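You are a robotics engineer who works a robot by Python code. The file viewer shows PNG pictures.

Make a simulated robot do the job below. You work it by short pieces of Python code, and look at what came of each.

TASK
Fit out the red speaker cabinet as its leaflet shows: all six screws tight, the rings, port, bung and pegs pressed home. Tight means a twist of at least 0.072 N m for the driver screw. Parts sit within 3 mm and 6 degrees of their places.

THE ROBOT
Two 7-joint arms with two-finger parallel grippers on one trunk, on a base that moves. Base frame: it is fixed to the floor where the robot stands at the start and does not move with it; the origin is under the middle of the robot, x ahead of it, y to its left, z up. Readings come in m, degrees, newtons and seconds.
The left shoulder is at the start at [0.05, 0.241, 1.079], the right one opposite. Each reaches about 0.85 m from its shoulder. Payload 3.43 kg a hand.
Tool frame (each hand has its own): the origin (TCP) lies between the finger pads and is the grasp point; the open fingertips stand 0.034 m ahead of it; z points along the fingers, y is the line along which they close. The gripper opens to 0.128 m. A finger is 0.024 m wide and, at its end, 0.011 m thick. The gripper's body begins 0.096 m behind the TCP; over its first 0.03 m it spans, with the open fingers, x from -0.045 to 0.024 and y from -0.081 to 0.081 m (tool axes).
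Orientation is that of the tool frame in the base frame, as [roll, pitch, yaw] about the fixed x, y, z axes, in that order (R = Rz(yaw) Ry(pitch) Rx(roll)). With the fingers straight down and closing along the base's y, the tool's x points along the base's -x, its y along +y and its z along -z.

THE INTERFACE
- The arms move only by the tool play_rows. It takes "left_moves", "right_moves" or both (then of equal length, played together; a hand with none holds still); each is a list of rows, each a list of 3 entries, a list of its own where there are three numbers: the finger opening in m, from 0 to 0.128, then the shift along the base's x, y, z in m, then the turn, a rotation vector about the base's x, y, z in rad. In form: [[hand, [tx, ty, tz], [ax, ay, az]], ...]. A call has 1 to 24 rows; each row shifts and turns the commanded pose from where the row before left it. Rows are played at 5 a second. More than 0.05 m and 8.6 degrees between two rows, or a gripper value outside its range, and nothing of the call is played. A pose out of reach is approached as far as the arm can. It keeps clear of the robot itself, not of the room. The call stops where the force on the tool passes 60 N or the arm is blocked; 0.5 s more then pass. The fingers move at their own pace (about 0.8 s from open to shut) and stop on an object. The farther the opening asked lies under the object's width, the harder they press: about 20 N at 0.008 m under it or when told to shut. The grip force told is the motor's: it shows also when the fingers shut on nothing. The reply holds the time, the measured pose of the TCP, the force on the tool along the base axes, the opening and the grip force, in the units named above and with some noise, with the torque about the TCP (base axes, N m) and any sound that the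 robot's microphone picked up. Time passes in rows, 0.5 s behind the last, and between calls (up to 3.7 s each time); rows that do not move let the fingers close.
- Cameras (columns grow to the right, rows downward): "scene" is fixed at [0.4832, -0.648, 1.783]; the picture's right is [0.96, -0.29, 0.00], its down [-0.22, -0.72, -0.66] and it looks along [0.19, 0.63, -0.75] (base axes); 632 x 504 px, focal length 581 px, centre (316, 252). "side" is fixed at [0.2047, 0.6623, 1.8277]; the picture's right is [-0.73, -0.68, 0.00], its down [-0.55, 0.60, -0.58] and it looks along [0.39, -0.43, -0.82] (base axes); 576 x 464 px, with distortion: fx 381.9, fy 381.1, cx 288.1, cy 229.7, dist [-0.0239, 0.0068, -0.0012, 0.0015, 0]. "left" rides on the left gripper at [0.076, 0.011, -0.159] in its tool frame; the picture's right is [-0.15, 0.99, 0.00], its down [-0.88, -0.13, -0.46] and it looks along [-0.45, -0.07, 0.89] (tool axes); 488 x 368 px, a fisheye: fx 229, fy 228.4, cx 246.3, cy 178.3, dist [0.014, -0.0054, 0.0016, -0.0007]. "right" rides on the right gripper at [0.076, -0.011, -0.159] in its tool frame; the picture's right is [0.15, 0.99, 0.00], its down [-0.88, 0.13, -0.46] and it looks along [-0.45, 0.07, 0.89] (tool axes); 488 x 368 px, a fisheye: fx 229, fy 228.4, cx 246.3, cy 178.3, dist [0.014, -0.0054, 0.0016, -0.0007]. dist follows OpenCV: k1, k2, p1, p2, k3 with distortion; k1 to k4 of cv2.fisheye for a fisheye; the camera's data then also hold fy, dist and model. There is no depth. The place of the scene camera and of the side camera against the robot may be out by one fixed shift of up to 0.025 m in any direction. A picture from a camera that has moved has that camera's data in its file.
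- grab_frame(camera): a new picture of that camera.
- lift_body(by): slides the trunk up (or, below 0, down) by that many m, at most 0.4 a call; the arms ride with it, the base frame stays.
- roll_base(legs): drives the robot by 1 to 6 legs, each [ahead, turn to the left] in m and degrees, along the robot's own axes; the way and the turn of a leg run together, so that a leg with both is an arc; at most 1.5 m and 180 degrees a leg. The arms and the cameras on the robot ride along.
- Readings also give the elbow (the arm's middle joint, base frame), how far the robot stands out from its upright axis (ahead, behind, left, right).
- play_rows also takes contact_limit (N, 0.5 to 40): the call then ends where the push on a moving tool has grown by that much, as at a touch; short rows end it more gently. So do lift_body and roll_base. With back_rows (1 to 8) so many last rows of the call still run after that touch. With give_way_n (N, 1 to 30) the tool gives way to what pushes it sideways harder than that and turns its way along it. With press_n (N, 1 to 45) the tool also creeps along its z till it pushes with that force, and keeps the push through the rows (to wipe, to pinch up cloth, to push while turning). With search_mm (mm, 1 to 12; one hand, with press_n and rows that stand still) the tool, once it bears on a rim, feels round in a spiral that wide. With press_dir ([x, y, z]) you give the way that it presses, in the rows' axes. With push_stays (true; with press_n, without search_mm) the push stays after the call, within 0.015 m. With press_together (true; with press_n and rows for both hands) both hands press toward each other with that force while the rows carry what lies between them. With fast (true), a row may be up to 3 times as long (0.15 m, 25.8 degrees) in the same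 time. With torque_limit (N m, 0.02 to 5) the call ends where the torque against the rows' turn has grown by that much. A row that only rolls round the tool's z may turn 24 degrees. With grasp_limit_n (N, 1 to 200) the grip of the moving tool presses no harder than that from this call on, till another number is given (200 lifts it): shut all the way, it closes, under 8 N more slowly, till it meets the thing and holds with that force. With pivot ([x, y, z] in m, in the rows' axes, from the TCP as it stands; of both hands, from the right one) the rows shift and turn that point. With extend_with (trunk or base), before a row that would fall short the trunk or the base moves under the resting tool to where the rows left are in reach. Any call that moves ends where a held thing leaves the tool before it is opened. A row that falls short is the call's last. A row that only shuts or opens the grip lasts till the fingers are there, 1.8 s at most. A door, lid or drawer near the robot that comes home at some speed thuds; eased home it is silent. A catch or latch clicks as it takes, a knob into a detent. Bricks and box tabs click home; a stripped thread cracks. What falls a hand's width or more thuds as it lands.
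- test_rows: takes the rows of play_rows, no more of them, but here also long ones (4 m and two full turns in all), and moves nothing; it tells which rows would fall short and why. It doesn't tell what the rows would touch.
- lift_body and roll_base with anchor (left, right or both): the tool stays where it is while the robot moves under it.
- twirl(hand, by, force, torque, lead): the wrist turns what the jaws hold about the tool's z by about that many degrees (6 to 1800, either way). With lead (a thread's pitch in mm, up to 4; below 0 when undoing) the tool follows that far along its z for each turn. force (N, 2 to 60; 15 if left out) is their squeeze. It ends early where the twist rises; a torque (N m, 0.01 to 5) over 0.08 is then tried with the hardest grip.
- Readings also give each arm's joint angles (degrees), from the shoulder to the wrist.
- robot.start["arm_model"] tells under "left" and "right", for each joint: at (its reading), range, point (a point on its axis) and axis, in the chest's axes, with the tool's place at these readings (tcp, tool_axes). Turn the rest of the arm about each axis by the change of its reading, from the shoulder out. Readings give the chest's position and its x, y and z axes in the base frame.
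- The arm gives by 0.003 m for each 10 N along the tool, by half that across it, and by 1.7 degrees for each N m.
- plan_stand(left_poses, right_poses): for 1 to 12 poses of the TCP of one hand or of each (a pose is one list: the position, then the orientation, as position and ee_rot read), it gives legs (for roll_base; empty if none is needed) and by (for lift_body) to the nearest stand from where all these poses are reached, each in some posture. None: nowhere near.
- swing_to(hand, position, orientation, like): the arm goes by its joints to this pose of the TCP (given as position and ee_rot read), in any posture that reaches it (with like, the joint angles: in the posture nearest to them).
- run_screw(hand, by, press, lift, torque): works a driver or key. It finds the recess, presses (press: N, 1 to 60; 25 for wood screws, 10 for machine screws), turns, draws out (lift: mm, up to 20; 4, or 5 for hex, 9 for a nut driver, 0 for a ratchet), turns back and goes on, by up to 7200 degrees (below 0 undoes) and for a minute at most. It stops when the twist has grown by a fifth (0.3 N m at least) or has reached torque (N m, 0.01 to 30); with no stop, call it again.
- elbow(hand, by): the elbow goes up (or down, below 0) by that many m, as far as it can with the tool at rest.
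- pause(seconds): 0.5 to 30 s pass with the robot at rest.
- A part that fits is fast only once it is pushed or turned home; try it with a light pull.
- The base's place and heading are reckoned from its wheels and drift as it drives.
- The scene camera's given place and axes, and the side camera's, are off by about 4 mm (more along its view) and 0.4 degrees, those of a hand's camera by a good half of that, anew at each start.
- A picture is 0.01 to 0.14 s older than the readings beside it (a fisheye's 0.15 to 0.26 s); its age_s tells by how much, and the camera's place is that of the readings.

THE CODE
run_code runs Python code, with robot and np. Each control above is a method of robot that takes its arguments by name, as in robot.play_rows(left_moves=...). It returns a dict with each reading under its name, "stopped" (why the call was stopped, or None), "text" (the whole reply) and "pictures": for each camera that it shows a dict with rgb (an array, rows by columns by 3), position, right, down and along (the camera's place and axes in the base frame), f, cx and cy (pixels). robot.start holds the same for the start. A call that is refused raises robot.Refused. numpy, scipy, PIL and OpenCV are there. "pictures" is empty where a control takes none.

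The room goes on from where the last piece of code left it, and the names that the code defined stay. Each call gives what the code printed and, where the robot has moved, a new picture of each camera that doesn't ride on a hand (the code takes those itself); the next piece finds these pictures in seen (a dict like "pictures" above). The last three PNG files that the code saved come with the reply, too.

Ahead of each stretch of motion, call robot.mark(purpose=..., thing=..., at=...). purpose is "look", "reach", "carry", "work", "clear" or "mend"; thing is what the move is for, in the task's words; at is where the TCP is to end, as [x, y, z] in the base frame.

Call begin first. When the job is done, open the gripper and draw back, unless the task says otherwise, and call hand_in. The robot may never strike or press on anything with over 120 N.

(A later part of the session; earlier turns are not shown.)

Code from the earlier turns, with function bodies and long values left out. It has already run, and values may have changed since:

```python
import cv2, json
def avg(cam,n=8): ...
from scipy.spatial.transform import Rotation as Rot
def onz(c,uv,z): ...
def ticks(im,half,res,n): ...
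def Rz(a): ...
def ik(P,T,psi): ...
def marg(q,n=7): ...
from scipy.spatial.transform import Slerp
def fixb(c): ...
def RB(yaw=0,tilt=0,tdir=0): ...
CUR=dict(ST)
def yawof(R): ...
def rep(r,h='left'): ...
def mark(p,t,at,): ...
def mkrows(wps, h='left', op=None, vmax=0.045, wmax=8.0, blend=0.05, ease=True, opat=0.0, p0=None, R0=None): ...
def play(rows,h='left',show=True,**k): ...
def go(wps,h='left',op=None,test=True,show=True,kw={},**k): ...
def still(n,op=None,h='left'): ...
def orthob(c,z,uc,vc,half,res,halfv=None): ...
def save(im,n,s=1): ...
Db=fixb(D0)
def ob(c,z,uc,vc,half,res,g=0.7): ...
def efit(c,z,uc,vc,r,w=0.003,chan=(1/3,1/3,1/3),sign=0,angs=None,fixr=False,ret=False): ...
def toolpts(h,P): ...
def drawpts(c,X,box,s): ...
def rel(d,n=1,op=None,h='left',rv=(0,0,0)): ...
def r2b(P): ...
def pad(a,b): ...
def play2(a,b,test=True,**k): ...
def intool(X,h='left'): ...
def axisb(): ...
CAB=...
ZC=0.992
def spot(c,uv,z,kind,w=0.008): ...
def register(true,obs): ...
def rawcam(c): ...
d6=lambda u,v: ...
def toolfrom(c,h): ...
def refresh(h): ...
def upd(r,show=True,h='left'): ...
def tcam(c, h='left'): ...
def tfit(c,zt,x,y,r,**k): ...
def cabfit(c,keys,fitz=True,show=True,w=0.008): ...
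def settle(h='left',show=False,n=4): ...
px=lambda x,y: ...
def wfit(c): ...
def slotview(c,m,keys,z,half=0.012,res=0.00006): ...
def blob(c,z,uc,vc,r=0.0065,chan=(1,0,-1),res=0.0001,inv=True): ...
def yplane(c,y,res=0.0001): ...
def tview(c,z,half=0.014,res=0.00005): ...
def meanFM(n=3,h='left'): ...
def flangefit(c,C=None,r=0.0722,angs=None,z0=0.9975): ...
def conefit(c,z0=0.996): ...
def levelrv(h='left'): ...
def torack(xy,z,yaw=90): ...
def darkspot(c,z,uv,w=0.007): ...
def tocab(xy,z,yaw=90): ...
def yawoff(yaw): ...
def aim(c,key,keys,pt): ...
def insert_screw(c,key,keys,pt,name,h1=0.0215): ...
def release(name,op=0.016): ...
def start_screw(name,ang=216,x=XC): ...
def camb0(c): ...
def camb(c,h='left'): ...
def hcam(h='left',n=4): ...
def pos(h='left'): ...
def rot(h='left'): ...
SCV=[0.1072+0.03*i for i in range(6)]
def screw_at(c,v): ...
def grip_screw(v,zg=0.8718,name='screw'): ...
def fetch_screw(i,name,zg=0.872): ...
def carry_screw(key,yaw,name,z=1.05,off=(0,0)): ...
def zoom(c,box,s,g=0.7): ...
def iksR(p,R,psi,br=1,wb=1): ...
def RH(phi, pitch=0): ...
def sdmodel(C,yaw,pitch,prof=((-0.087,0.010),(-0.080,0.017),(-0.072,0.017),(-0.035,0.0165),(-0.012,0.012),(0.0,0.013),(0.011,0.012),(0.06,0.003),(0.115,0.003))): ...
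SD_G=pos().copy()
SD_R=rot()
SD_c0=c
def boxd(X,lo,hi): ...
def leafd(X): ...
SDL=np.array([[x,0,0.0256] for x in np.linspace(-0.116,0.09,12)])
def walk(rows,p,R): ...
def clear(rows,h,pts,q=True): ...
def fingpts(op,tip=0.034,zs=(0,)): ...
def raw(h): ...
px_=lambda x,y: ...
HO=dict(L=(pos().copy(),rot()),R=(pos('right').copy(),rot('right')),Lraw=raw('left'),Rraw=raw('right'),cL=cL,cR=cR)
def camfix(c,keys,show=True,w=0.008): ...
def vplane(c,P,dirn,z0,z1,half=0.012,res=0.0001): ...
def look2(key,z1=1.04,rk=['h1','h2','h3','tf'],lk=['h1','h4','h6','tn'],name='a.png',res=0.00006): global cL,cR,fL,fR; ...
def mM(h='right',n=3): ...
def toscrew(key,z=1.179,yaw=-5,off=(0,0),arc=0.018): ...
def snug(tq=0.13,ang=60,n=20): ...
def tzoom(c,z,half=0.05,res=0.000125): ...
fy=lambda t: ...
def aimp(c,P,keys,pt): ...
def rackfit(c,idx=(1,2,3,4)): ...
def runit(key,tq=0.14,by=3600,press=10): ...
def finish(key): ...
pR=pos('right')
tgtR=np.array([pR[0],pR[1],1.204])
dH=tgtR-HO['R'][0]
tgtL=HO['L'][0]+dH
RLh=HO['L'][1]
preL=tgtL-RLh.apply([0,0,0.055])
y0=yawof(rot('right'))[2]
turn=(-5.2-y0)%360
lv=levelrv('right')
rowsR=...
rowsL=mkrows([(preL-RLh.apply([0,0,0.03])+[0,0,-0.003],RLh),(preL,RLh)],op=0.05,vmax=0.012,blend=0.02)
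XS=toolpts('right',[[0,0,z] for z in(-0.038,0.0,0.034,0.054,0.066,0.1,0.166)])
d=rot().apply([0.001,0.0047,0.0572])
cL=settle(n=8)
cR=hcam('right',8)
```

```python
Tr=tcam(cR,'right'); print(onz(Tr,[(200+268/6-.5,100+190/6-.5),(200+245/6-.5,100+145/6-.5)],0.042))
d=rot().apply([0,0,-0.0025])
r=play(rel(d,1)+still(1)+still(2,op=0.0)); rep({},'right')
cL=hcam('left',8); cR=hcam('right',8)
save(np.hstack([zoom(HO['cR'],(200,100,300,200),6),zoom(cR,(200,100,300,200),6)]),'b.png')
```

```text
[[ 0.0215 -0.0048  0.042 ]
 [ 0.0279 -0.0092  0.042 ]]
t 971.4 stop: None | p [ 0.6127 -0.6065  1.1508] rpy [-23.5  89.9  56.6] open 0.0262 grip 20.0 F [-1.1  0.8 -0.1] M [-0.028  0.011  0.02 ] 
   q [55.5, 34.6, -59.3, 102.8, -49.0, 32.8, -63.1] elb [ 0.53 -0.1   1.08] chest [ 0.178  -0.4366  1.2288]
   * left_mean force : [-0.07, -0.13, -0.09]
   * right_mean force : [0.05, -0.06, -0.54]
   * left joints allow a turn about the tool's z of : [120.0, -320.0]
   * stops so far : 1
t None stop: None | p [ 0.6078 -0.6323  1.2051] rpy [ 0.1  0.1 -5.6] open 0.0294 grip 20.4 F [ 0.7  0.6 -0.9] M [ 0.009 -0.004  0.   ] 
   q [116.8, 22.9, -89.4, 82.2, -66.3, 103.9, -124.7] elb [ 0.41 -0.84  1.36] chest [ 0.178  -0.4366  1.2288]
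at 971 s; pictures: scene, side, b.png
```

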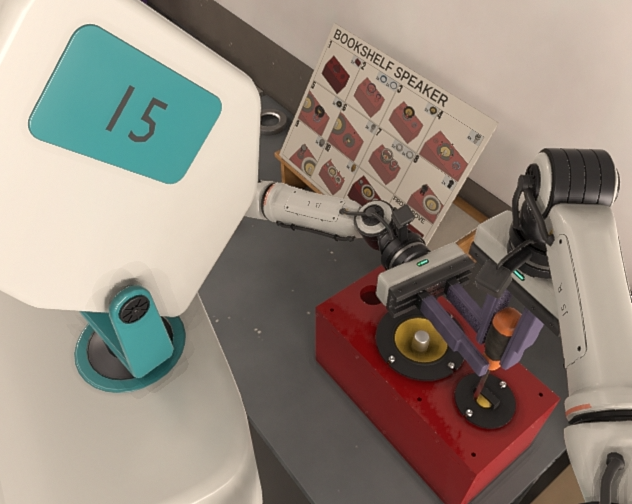

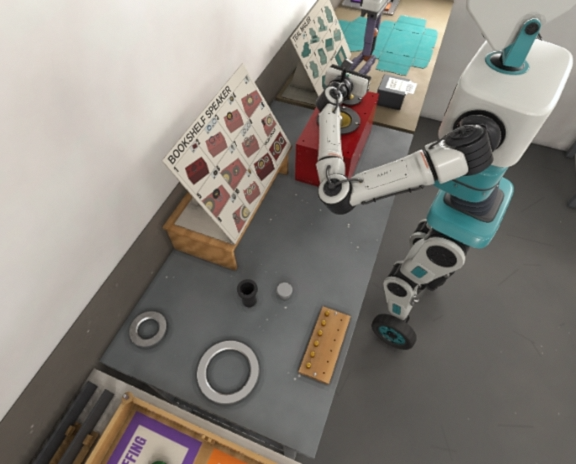

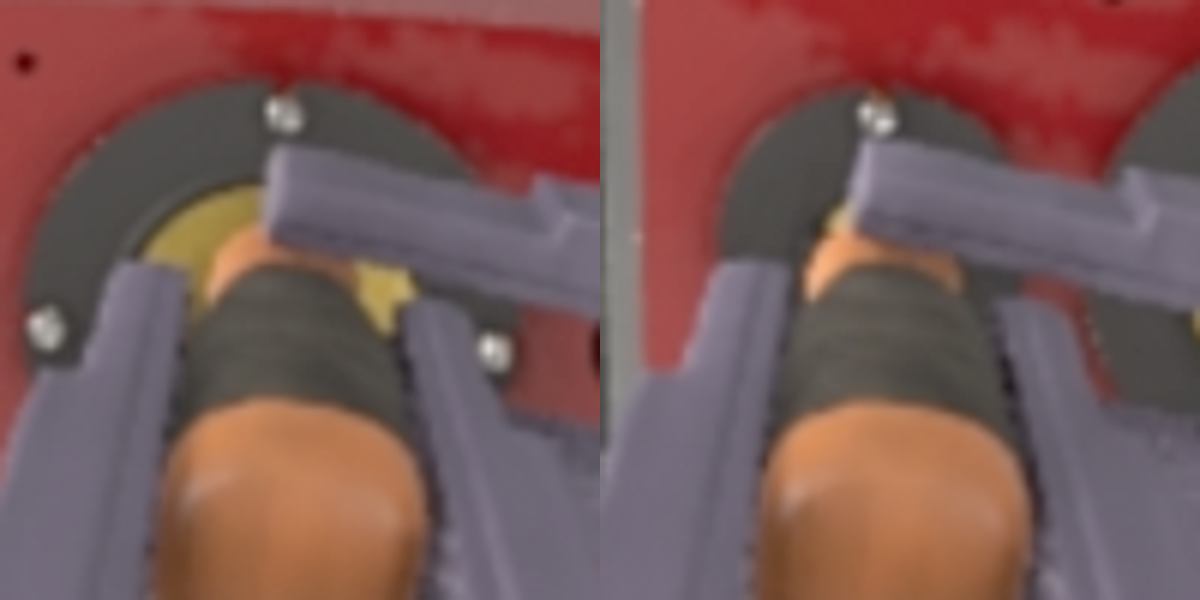

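```python
im=orthob(Db,0.0,0.0,-0.2,1.0,0.0025); im=ticks(cv2.convertScaleAbs((im/255.)**.7*255),1.0,0.0025,1) if False else cv2.convertScaleAbs((im/255.)**.7*255)
for u in np.arange(-1,1.01,0.2):
    y=int((1.0-u)/0.0025); cv2.line(im,(0,y),(800,y),(0,255,0),1); cv2.putText(im,'%.1f'%u,(2,y-2),0,0.4,(255,255,0))
for v in np.arange(-1.2,0.81,0.2):
    x=int((0.8-v)/0.0025); cv2.line(im,(x,0),(x,800),(0,255,0),1); cv2.putText(im,'%.1f'%v,(x+2,12),0,0.4,(255,255,0))
save(im,'a.png')
def ikst(st,p,R,zc=1.225,psis=range(10,130,5),h='left'):
    A=Rz(np.radians(st[2])); P=A.T@(np.array(p)-[st[0]-0.003,st[1]-0.003,zc]); T=A.T@R.as_matrix(); out=[]
    if h=='right': M=np.diag([1,-1,1.]); P=M@P; T=M@T@M
    for psi in psis:
        for b,w,q,el in ik(P,T,np.radians(psi)):
            if w==1 and marg(q)>3: out.append((psi,b,np.round(q).astype(int).tolist(),int(marg(q))))
    return out
def showst(st,p,yaw,zc=1.225):
    o=ikst(st,p,RB(yaw),zc); print(st,np.round(p,3),yaw,'->',None if not o else ([x[0] for x in o],max(o,key=lambda x:x[3])))
for st in [(0.186,0.05,-90),(0.186,0.12,-90),(0.186,0.2,-90),(0.186,0.03,-70),(0.186,0.03,-55)]:
    for yaw in (0,20,90): showst(st,(0.912,0.32,0.856),yaw)
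```

```text
(0.186, 0.05, -90) [0.912 0.32  0.856] 0 -> ([40, 45, 50, 55, 60, 65, 70, 75, 80, 85, 90, 95, 100, 105, 110, 115, 120, 125, 125], (50, -1, [95, 135, -135, 30, -54, 68, 159], 12))
(0.186, 0.05, -90) [0.912 0.32  0.856] 20 -> None
(0.186, 0.05, -90) [0.912 0.32  0.856] 90 -> ([40, 45, 50, 55, 60, 65, 70, 75, 80, 85, 90, 95, 100, 105, 110, 115, 120, 125, 125], (50, -1, [95, 135, -135, 30, -54, 68, -111], 12))
(0.186, 0.12, -90) [0.912 0.32  0.856] 0 -> ([25, 30], (25, -1, [74, 129, -143, 52, -31, 53, 166], 3))
(0.186, 0.12, -90) [0.912 0.32  0.856] 20 -> ([40, 45, 50, 55, 60, 65, 70, 75, 80, 115, 120, 125], (55, -1, [88, 138, -126, 52, -64, 63, -163], 8))
(0.186, 0.12, -90) [0.912 0.32  0.856] 90 -> ([25, 30, 35, 40, 45, 50, 55, 60, 65, 70, 75, 80, 115, 120, 125], (40, -1, [81, 134, -134, 52, -48, 57, -97], 12))
(0.186, 0.2, -90) [0.912 0.32  0.856] 0 -> ([10, 55, 60, 65, 70, 75, 80, 85, 90, 110], (65, -1, [89, 138, -118, 66, -77, 64, -166], 6))
(0.186, 0.2, -90) [0.912 0.32  0.856] 20 -> ([15, 20, 25, 30, 35, 40, 45, 50, 55, 60, 65, 70, 75, 80, 85, 90, 110, 115, 120, 125], (35, -1, [70, 129, -130, 66, -47, 50, -155], 16))
(0.186, 0.2, -90) [0.912 0.32  0.856] 90 -> ([10, 15, 20, 25, 30, 35, 40, 45, 50, 55, 60, 65, 70, 75, 80, 85, 90, 110, 115, 120, 125], (35, -1, [70, 129, -130, 66, -47, 50, -85], 16))
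(0.186, 0.03, -70) [0.912 0.32  0.856] 0 -> ([10, 15, 20, 25, 30], (10, -1, [46, 107, -127, 52, -13, 50, 158], 14))
(0.186, 0.03, -70) [0.912 0.32  0.856] 20 -> ([40, 45, 50, 55, 60, 65, 70, 75, 80, 85, 90, 95, 100, 100, 105, 105, 110, 110, 115, 115, 120, 120, 125, 125], (75, -1, [101, 123, -118, 52, -83, 71, -161], 11))
(0.186, 0.03, -70) [0.912 0.32  0.856] 90 -> ([10, 15, 20, 25, 30, 35, 40, 45, 50, 55, 60, 65, 70, 75, 80, 85, 90, 95, 100, 100, 105, 105, 110, 110, 115, 115, 120, 120, 125, 125], (65, -1, [94, 121, -121, 52, -73, 67, -92], 25))
(0.186, 0.03, -55) [0.912 0.32  0.856] 0 -> ([10, 10, 15, 15], (10, 1, [147, 74, 134, 57, -13, 48, 165], 6))
(0.186, 0.03, -55) [0.912 0.32  0.856] 20 -> ([20, 20, 25, 30, 35, 40, 45, 50, 55, 60, 65, 70, 75, 80, 80, 85, 85, 90, 90, 95, 95, 100, 100, 105, 105, 110, 110, 115, 115, 120, 120, 125, 125], (65, -1, [96, 101, -124, 57, -75, 66, -153], 19))
(0.186, 0.03, -55) [0.912 0.32  0.856] 90 -> ([10, 10, 15, 15, 20, 20, 25, 30, 35, 40, 45, 50, 55, 60, 65, 70, 75, 80, 80, 85, 85, 90, 90, 95, 95, 100, 100, 105, 105, 110, 110, 115, 115, 120, 120, 125, 125], (40, -1, [27, 99, -78, 57, -49, 55, -89], 48))
at 971 s; pictures: a.png
```

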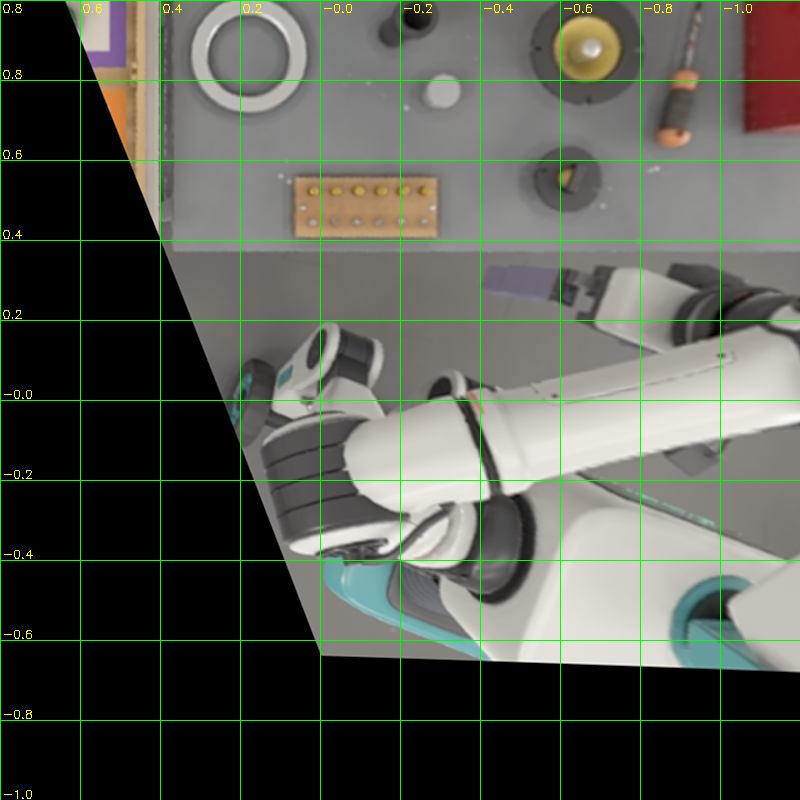

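```python
pR=pos('right'); RRn=rot('right')
restR=r2b([0.30,-0.30,1.06]); print(restR)
rowsR=still(2,op=0.056,h='right')+mkrows([(pR+RRn.apply([0.07,0,-0.005]),None),(restR,RB(-25))],'right',op=0.056,vmax=0.035,blend=0.04)
R0=rot(); sl_=Slerp([0,1],Rot.concatenate([SD_R,R0]))
over=SD_G+[-0.002,0.004,0.02]
wpsL=[((0.59,-0.48,1.155),None),((0.585,-0.33,1.135),sl_(0.55)),((0.59,-0.235,1.02),sl_(0.08)),(SD_G+[-0.005,0.012,0.07],SD_R),(over,SD_R)]
rowsL=mkrows(wpsL,blend=0.06); clear(rowsL,'left',SDL)
rowsL=still(5)+rowsL
a,b=pad(rowsL,rowsR); print(len(a),len(rowsR)); print(robot.test_rows(left_moves=a[:24],right_moves=b[:24])['text'])
```

```text
[ 0.4087 -0.7929  1.06  ]
0 [ 0.613 -0.607  1.151] cab body 0.114 obj 0.043 | leaf 0.151 0.317 [  83.   39.  -95.  102.   10.   25. -110.]
1 [ 0.608 -0.582  1.152] cab body 0.115 obj 0.044 | leaf 0.141 0.300 [  83.   44.  -95.  105.    9.   26. -109.]
2 [ 0.6   -0.538  1.153] cab body 0.116 obj 0.045 | leaf 0.133 0.271 [  82.   52.  -94.  110.    6.   29. -106.]
3 [ 0.594 -0.494  1.153] cab body 0.116 obj 0.045 | leaf 0.136 0.245 [  80.   60.  -92.  114.    3.   34. -104.]
4 [ 0.591 -0.464  1.152] cab body 0.116 obj 0.043 | leaf 0.135 0.222 [  81.   64.  -91.  113.   -4.   41. -101.]
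5 [ 0.589 -0.441  1.15 ] cab body 0.118 obj 0.040 | leaf 0.133 0.201 [ 84.  65. -91. 110. -10.  50. -99.]
6 [ 0.588 -0.419  1.147] cab body 0.126 obj 0.038 | leaf 0.133 0.182 [ 87.  66. -92. 107. -15.  58. -99.]
7 [ 0.587 -0.396  1.144] cab body 0.135 obj 0.038 | leaf 0.135 0.166 [  91.   67.  -94.  105.  -19.   65. -101.]
8 [ 0.587 -0.373  1.14 ] cab body 0.127 obj 0.037 | leaf 0.139 0.154 [  95.   67.  -95.  103.  -22.   72. -103.]
9 [ 0.586 -0.352  1.133] cab body 0.117 obj 0.036 | leaf 0.145 0.144 [  98.   67.  -97.  101.  -26.   77. -106.]
10 [ 0.586 -0.333  1.124] cab body 0.104 obj 0.034 | leaf 0.151 0.133 [ 100.   67.  -98.  100.  -31.   82. -109.]
11 [ 0.586 -0.316  1.113] cab body 0.093 obj 0.038 | leaf 0.157 0.123 [ 102.   67.  -99.  101.  -36.   85. -113.]
12 [ 0.587 -0.301  1.099] cab body 0.086 obj 0.046 | leaf 0.164 0.112 [ 103.   67.  -99.  102.  -41.   87. -117.]
13 [ 0.587 -0.287  1.083] cab body 0.075 obj 0.054 | leaf 0.170 0.100 [ 103.   67.  -99.  103.  -47.   88. -120.]
14 [ 0.588 -0.273  1.066] cab body 0.063 obj 0.063 | leaf 0.172 0.090 [ 103.   68.  -99.  106.  -53.   89. -123.]
15 [ 0.589 -0.259  1.049] cab body 0.059 obj 0.071 | leaf 0.165 0.081 [ 103.   69.  -99.  109.  -60.   89. -126.]
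16 [ 0.591 -0.249  1.032] cab body 0.063 obj 0.077 | leaf 0.158 0.072 [ 101.   70.  -99.  113.  -67.   88. -129.]
17 [ 0.596 -0.239  1.007] cab body 0.073 obj 0.080 | leaf 0.147 0.060 [  97.   70.  -97.  116.  -75.   87. -131.]
18 [ 0.61  -0.235  0.965] cab body 0.079 obj 0.081 | leaf 0.117 0.052 [  87.   69.  -92.  115.  -84.   84. -134.]
19 [ 0.623 -0.237  0.922] cab body 0.041 obj 0.075 | leaf 0.088 0.073 [  78.   66.  -89.  113.  -92.   81. -135.]
20 [ 0.625 -0.241  0.893] cab body 0.025 obj 0.071 | leaf 0.073 0.099 [  73.   65.  -88.  110.  -95.   79. -135.]
21 [ 0.626 -0.244  0.88 ] cab body 0.023 obj 0.069 | leaf 0.069 0.112 [  70.   64.  -87.  109.  -97.   78. -135.]
26 13
every row is in reach
at 971 s; pictures: scene, side
```

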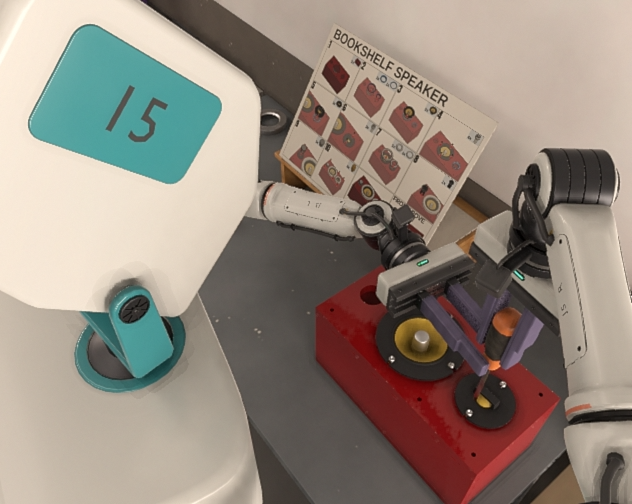

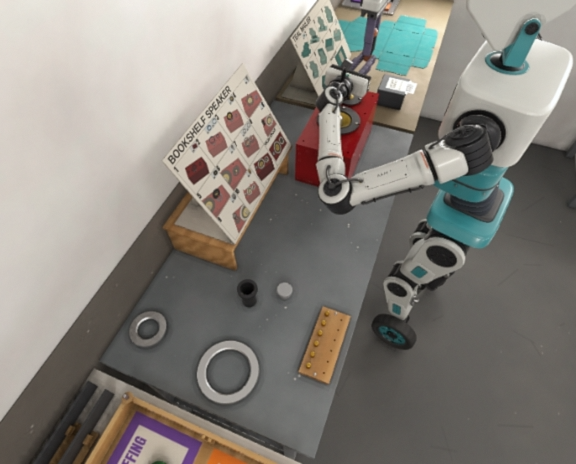

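```python
mark('clear','screwdriver',restR)
r=play(still(2,op=0.056,h='right'),'right',show=False)
rowsR=mkrows([(pR+RRn.apply([0.09,0,-0.014]),None),(restR,RB(-25))],'right',vmax=0.04,blend=0.03)
rowsL=still(3)+mkrows(wpsL,blend=0.06); print(len(rowsL),len(rowsR))
mark('carry','screwdriver',SD_G)
r=play2(rowsL,rowsR)
c=settle(n=8); save(np.hstack([zoom(SD_c0,(190,30,310,250),4),zoom(c,(190,30,310,250),4)]),'a.png')
```

```text
24 10
t 977.8 stop: None | p [ 0.6252 -0.2428  0.8798] rpy [ -5.6   4.4 -13.9] open 0.0256 grip 20.0 F [ 0.1 -0.4 -0.8] M [-0.021  0.03   0.03 ] 
   q [47.3, 60.6, -58.8, 109.5, -103.7, 89.0, -137.9] elb [0.46 0.01 1.12] chest [ 0.178  -0.4366  1.229 ]
   * left joints allow a turn about the tool's z of : [30.0, -320.0]
   * right joints allow a turn about the tool's z of : [280.0, -60.0]
   * stops so far : 1
t None stop: None | p [ 0.409  -0.7922  1.0596] rpy [ -0.4   0.1 -25.2] open 0.0564 grip 0.1 F [-0.1  0.4  0.6] M [ 0.032 -0.002  0.   ] 
   q [108.9, 77.2, -94.1, 135.5, -76.8, 97.4, -108.5] elb [ 0.19 -0.99  1.26] chest [ 0.178  -0.4366  1.229 ]
at 978 s; pictures: scene, side, a.png
```

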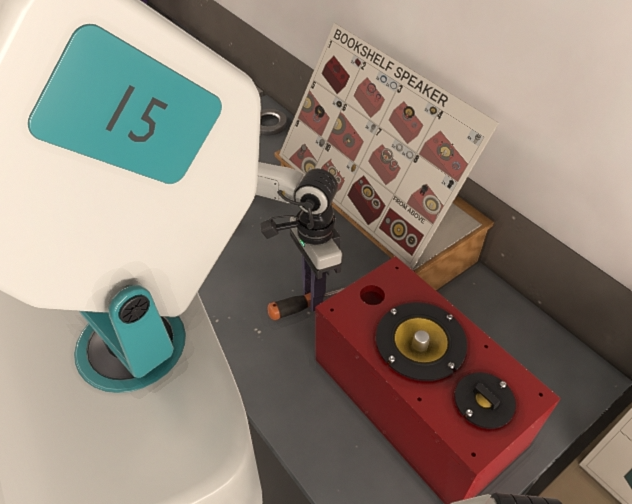

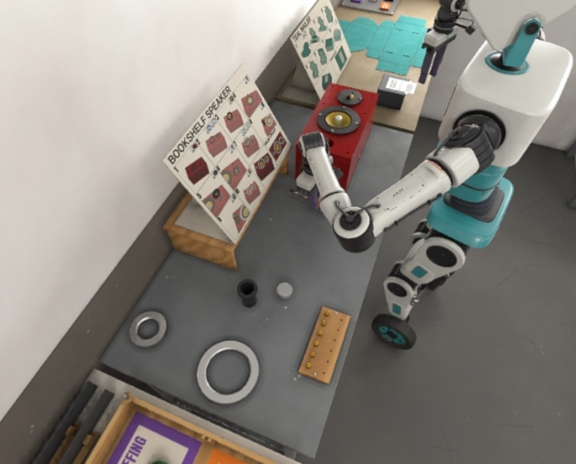

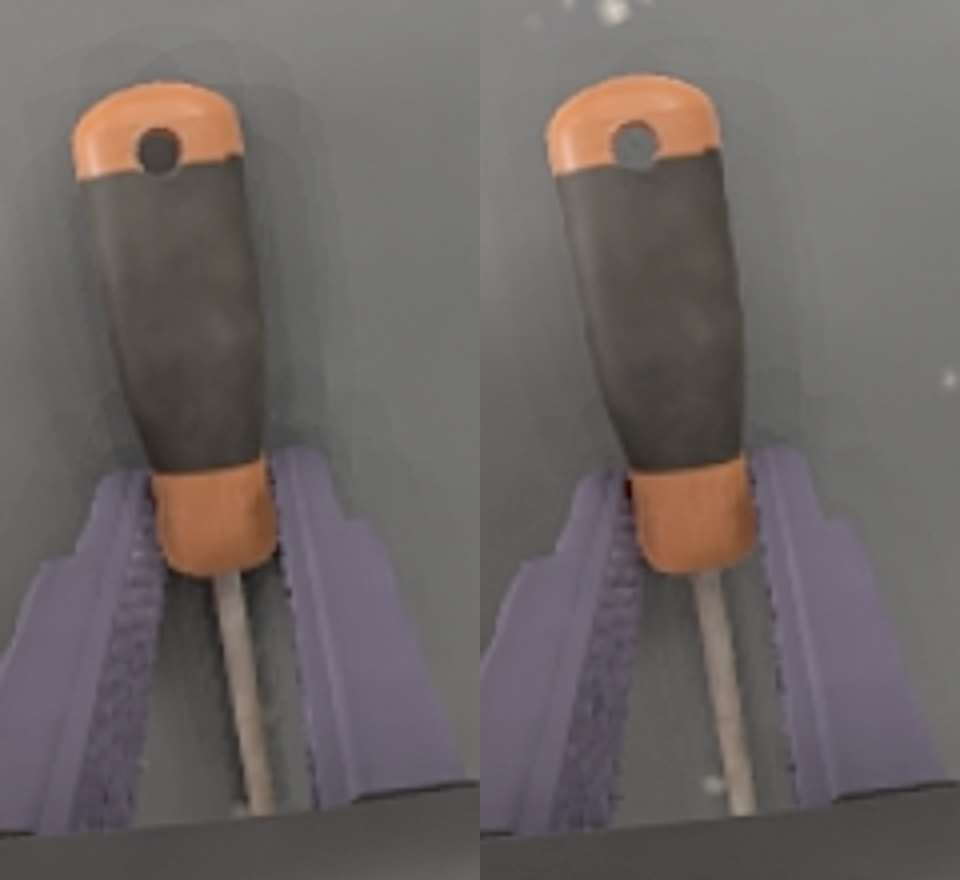

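```python
d=SD_G+[0,0,0.003]-pos()
r=play(rel(d,4)+rel((0,0,-0.009),9),contact_limit=2.5)
c=settle(n=8); print(CUR['left_mean force']); save(np.hstack([zoom(SD_c0,(190,30,310,250),4),zoom(c,(190,30,310,250),4)]),'a.png')
```

```text
t 980.9 stop: stopped in row 11 (left hand): the force on the tool changed by as much as was asked; the commanded pose now lies on the row's line, as far along as the tool got | p [ 0.6288 -0.2463  0.8583] rpy [ -5.6   4.3 -14.1] open 0.0256 grip 20.0 F [-0.3  0.2 -0.5] M [-0.004 -0.009  0.   ] 
   q [45.9, 58.8, -60.1, 107.1, -105.9, 86.9, -138.5] elb [0.46 0.01 1.11] chest [ 0.178  -0.4365  1.2289]
   * left joints allow a turn about the tool's z of : [30.0, -320.0]
   * stops so far : 1
   * stopped in row 11 (left hand) : the force on the tool changed by as much as was asked; the commanded pose now lies on the row's line, as far along as the tool got
[0.23, 0.32, -0.03]
at 981 s; pictures: scene, side, a.png
```

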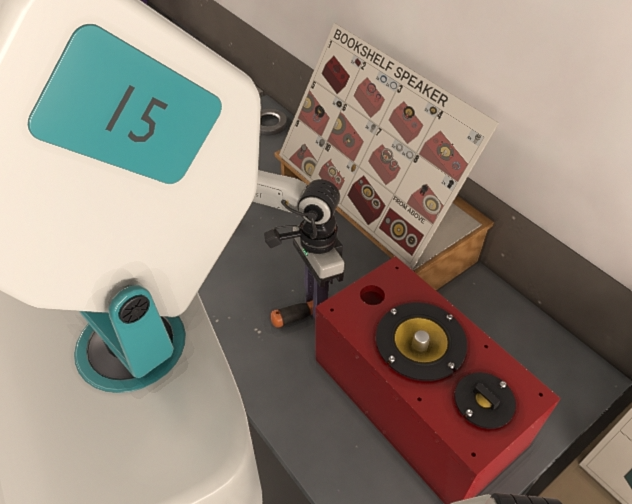

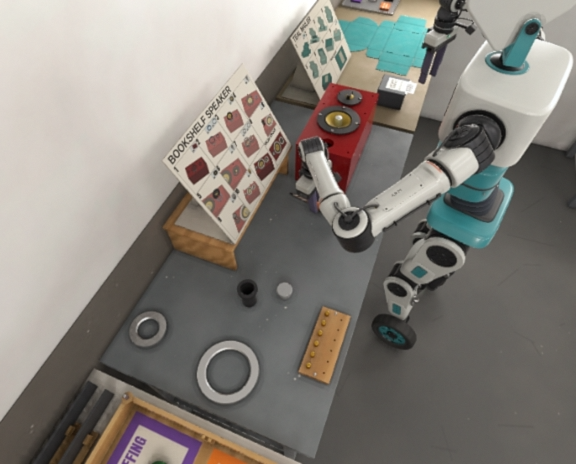

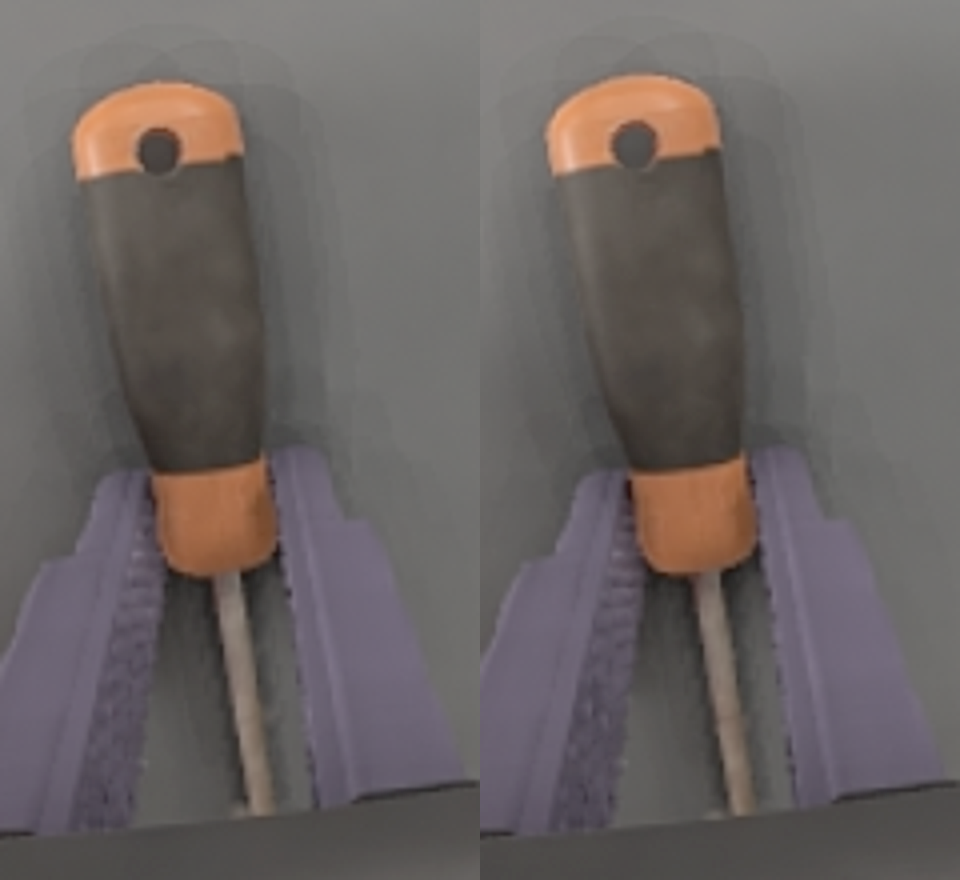

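```python
TRV=r2b([0.15,0.48,1.085]); print(TRV)
p=pos(); R0=rot()
mark('clear','screwdriver',TRV)
r=play(rel((0,0,0.001),2,op=0.039),show=False)
wps=[(p-R0.apply([0,0,0.06]),None),((0.57,-0.13,1.02),RB(0)),(TRV,RB(24))]
r=go(wps,blend=0.05,op=0.06,opat=1.0)
S=fixb(avg('scene')); D=fixb(avg('side')); save(np.vstack([zoom(Db,(280,180,350,230),10),zoom(D,(280,180,350,230),10)]),'a.png')
print(CUR['stands out'],axisb())
```

```text
[0.4346 0.001  1.085 ]
t 985.2 stop: None | p [ 0.4352 -0.0002  1.0843] rpy [-0.1 -0.  24.1] open 0.0598 grip 0.0 F [-0.5  0.2  0.4] M [0.007 0.019 0.02 ] 
   q [68.9, 136.9, -60.5, 133.0, -68.9, 89.8, -143.2] elb [0.14 0.05 1.31] chest [ 0.1776 -0.4365  1.2261]
   * left joints allow a turn about the tool's z of : [30.0, -320.0]
   * stops so far : 1
[0.351, 0.28, 0.55, 0.6] (array([ 0.1824, -0.4341]), np.float64(-12.756224738307212))
at 985 s; pictures: scene, side, a.png
```

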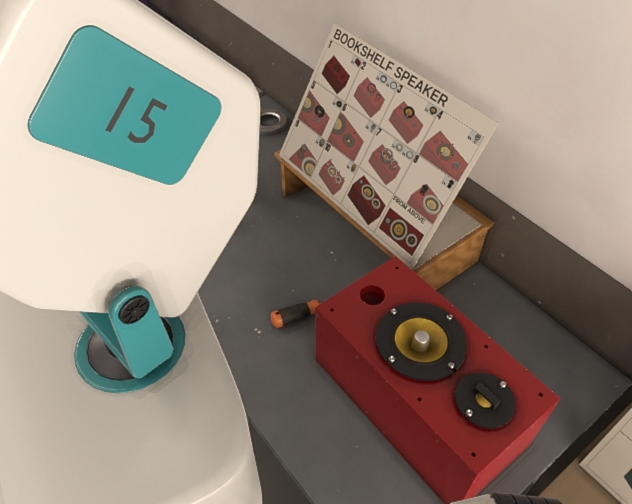

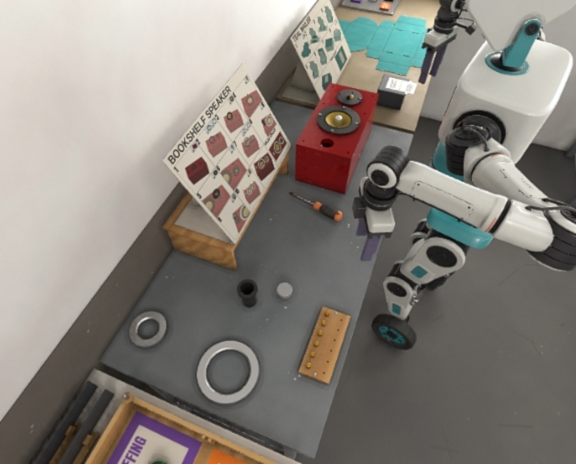

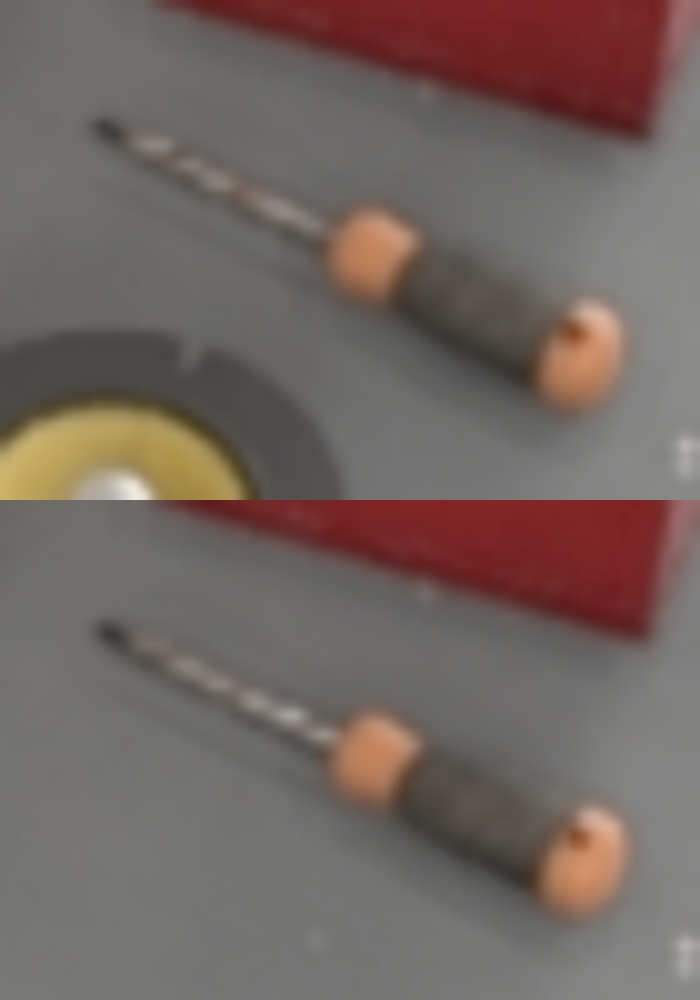

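```python
mark('reach','small trim ring',(0.912,0.32,0.93))
r=upd(robot.roll_base(legs=[[-0.035,-77.0]])); print(axisb(),CUR['stands out'])
c=settle(n=8); save(c['rgb'],'a.png',2); save(ob(c,ZC,0.65,-0.52,0.22,0.0005),'b.png')
```

```text
t 988.9 stop: None | p [ 0.6315 -0.5981  1.0845] rpy [  0.1  -0.1 -57. ] open 0.0598 grip 0.1 F [-0.1 -0.4 -0.9] M [0.02  0.024 0.01 ] 
   q [68.7, 136.7, -60.3, 133.1, -68.9, 89.9, -143.0] elb [ 0.63 -0.3   1.32] chest [ 0.158  -0.4125  1.2269]
   * stops so far : 1
(array([ 0.1552, -0.4131]), np.float64(-93.55622473830721)) [0.351, 0.28, 0.55, 0.6]
at 989 s; pictures: scene, side, a.png, b.png
```

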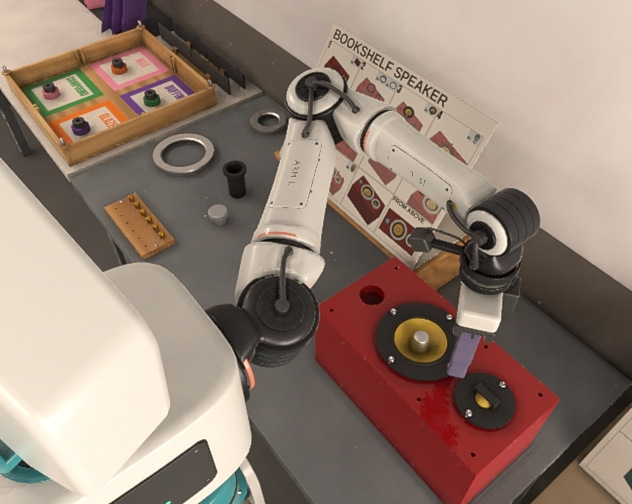

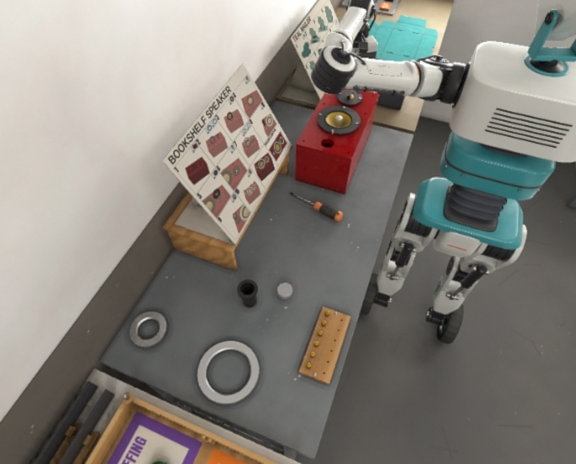

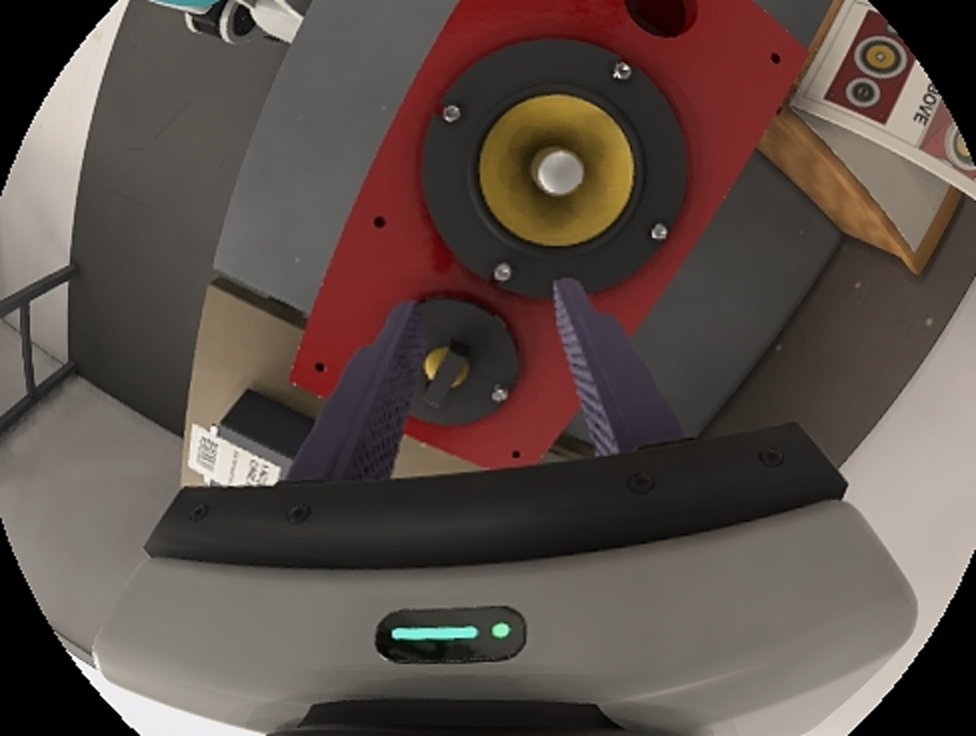

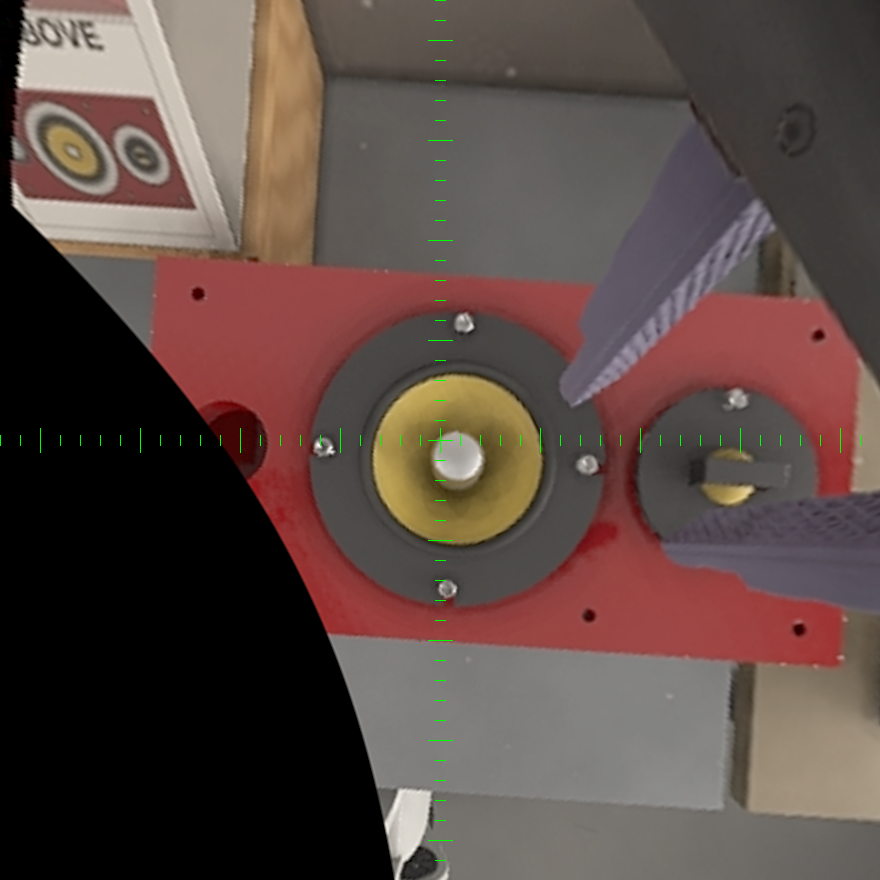

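```python
def rereg(c,guess,z=ZC,true=None,kind='h'):
    rawc=rawcam(c); ks=list(guess); obs=[spot(c,guess[k],z,kind) for k in ks]
    register([CAB[k] for k in ks] if true is None else true,obs); print(axisb()); return camb(rawc)
pxo=lambda x,y:(0.87-y*0.0005,-0.30-x*0.0005)
c=rereg(c,{'h2':pxo(198,293),'h6':pxo(818,335),'h3':pxo(589,616),'h5':pxo(799,629)})
cabfit(c,['h2','h3','h5','h6']); print(pos(),yawof(rot()))
save(ob(c,0.822,0.85,-0.45,0.2,0.0005),'a.png')
```

```text
reg -3.808147108347369 [0.0282 0.0102] res mm [[-0.4, -0.7], [-0.1, 0.2], [0.3, 0.3], [0.3, 0.2]] {'o': array([0.0109, 0.019 , 0.    ]), 'th': np.float64(17.54807762995984)}
(array([ 0.1548, -0.414 ]), np.float64(-89.74807762995985))
cab du,dv mm [2.26 0.08] deg 0.0 dz 0.82 {'h2': [-0.1, -0.0], 'h3': [0.12, -0.2], 'h5': [-0.02, 0.09], 'h6': [-0.02, 0.14]}
[ 0.6423 -0.5667  1.0846] [  0.0969  -0.1011 -53.1625]
at 989 s; pictures: a.png
```

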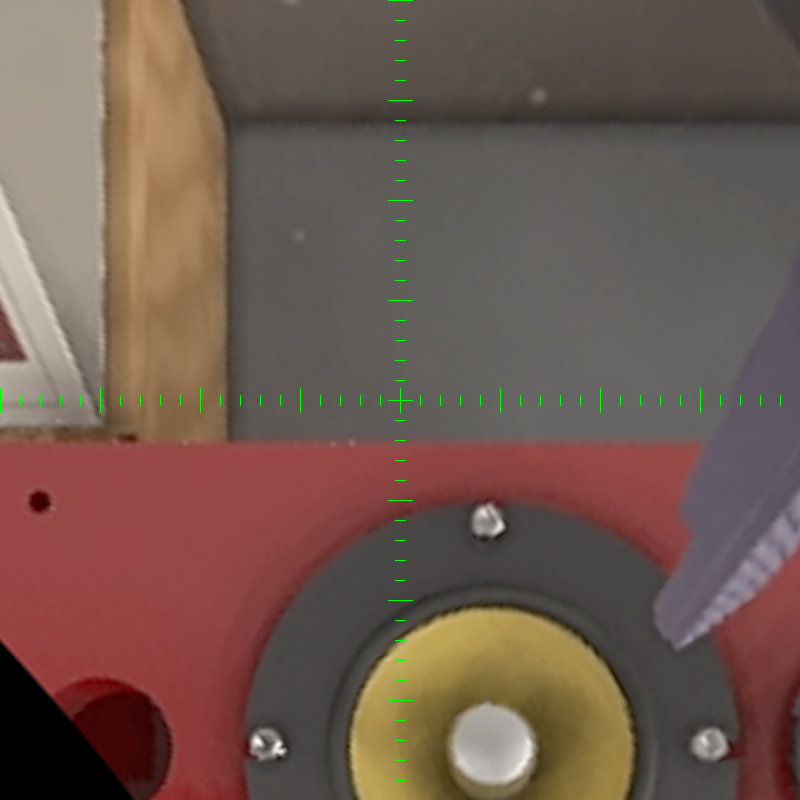

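```python
for v_ in (0.12,0.16,0.2):
    for yaw in (8,15): showst((0.152,v_,-89.7),(0.912,0.32,0.856),yaw)
```

```text
(0.152, 0.12, -89.7) [0.912 0.32  0.856] 8 -> None
(0.152, 0.12, -89.7) [0.912 0.32  0.856] 15 -> None
(0.152, 0.16, -89.7) [0.912 0.32  0.856] 8 -> None
(0.152, 0.16, -89.7) [0.912 0.32  0.856] 15 -> ([45, 50, 55, 60, 65, 70, 75, 80, 85, 90, 95, 100, 105, 110, 110, 115, 115, 120, 120, 125, 125], (75, -1, [100, 134, -116, 45, -81, 72, -164], 8))
(0.152, 0.2, -89.7) [0.912 0.32  0.856] 8 -> ([45, 50, 55, 60, 65, 70, 75, 80, 85, 90, 95, 100, 105, 110, 110, 115, 115, 120, 120, 125, 125], (75, -1, [99, 133, -116, 52, -83, 71, -163], 9))
(0.152, 0.2, -89.7) [0.912 0.32  0.856] 15 -> ([30, 35, 40, 45, 50, 55, 60, 65, 70, 75, 80, 85, 90, 95, 100, 105, 110, 110, 115, 115, 120, 120, 125, 125], (65, -1, [93, 131, -120, 52, -73, 67, -157], 15))
at 989 s; pictures: none, as the robot has not moved
```

```python
r=upd(robot.roll_base(legs=[[-0.62,0.0]])); print(axisb(),CUR['stands out'])
c=settle(n=8); save(c['rgb'],'a.png',2); save(ob(c,0.8365,0.6,0.18,0.22,0.0005),'b.png')
```

```text
t 993.2 stop: None | p [0.6346 0.0594 1.0851] rpy [  0.   -0.1 -52.9] open 0.0598 grip 0.2 F [-0.8  0.2  0.8] M [-0.028 -0.023  0.01 ] 
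   q [68.7, 136.8, -60.3, 133.1, -68.9, 89.8, -143.0] elb [0.62 0.36 1.32] chest [0.1503 0.2092 1.2275]
   * stops so far : 1
(array([0.1471, 0.2077]), np.float64(-89.34807762995985)) [0.351, 0.28, 0.55, 0.6]
at 994 s; pictures: scene, side, a.png, b.png
```

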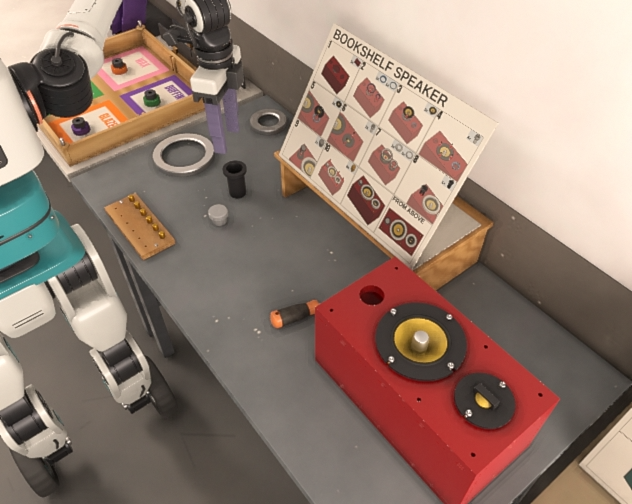

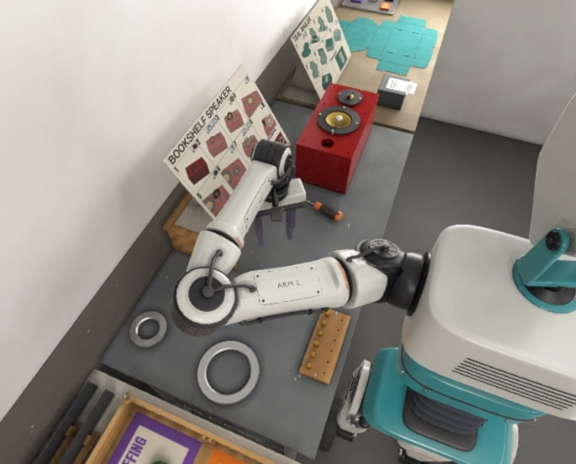

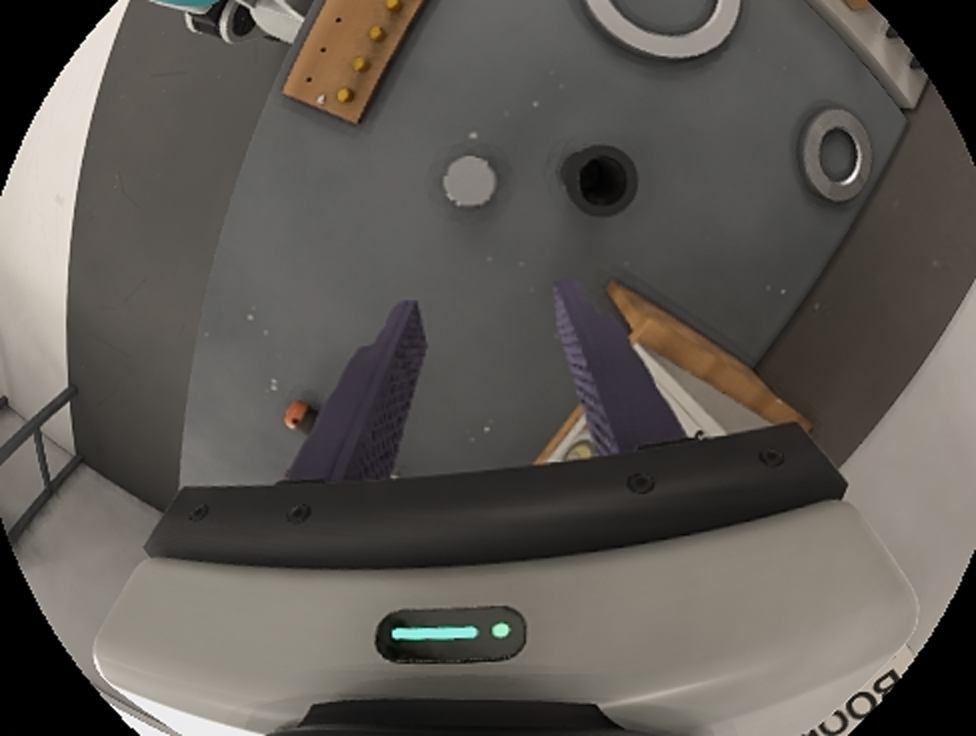

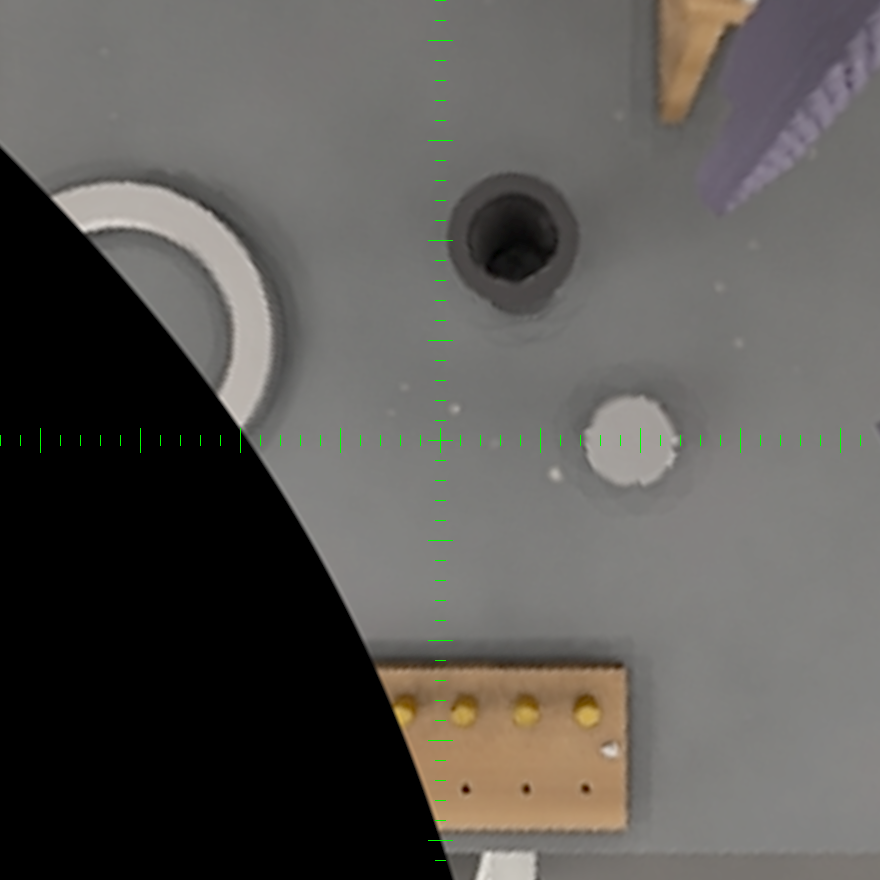

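```python
obs=[spot(c,(0.4255,SCV[i]),0.8365,'h') for i in range(3)]
fb=efit(c,0.853,0.60,0.085,0.0215,w=0.004); fp_=efit(c,0.898,0.69,0.14,0.027,w=0.004,sign=1); print(obs,fb,fp_)
S=fixb(avg('scene',12)); D=fixb(avg('side',12))
print('scene',efit(S,0.853,0.609,0.085,0.0215,w=0.004),efit(S,0.898,0.695,0.139,0.027,w=0.004),efit(S,0.836,0.912,0.32,0.0495,w=0.004))
print('side',efit(D,0.853,0.609,0.085,0.0215,w=0.004),efit(D,0.898,0.695,0.139,0.027,w=0.004),efit(D,0.836,0.912,0.32,0.0495,w=0.004))
print('hand',efit(c,0.836,0.905,0.32,0.0495,w=0.004))
save(np.hstack([zoom(c,(390,45,450,110),10),zoom(S,(240,95,300,160),10)]),'a.png')
save(zoom(S,(145,125,255,235),8),'b.png')
```

```text
[array([0.4258, 0.1074]), array([0.4257, 0.1371]), array([0.4255, 0.1673])] [ 0.5995  0.0867  0.0213  0.428  90.    ] [ 0.6855  0.1412  0.0282  0.1531 82.    ]
scene [ 0.6087  0.0845  0.0221  0.2521 86.    ] [ 0.694   0.139   0.0274  0.2221 82.    ] [ 0.9091  0.3185  0.049   0.3541 78.    ]
side [ 0.6091  0.0815  0.0217  0.9705 57.    ] [ 0.6958  0.1415  0.0269  0.9741 62.    ] [ 0.9118  0.3203  0.0493  0.2454 90.    ]
hand [ 0.9023  0.3222  0.0492  0.3031 90.    ]
at 994 s; pictures: a.png, b.png
```

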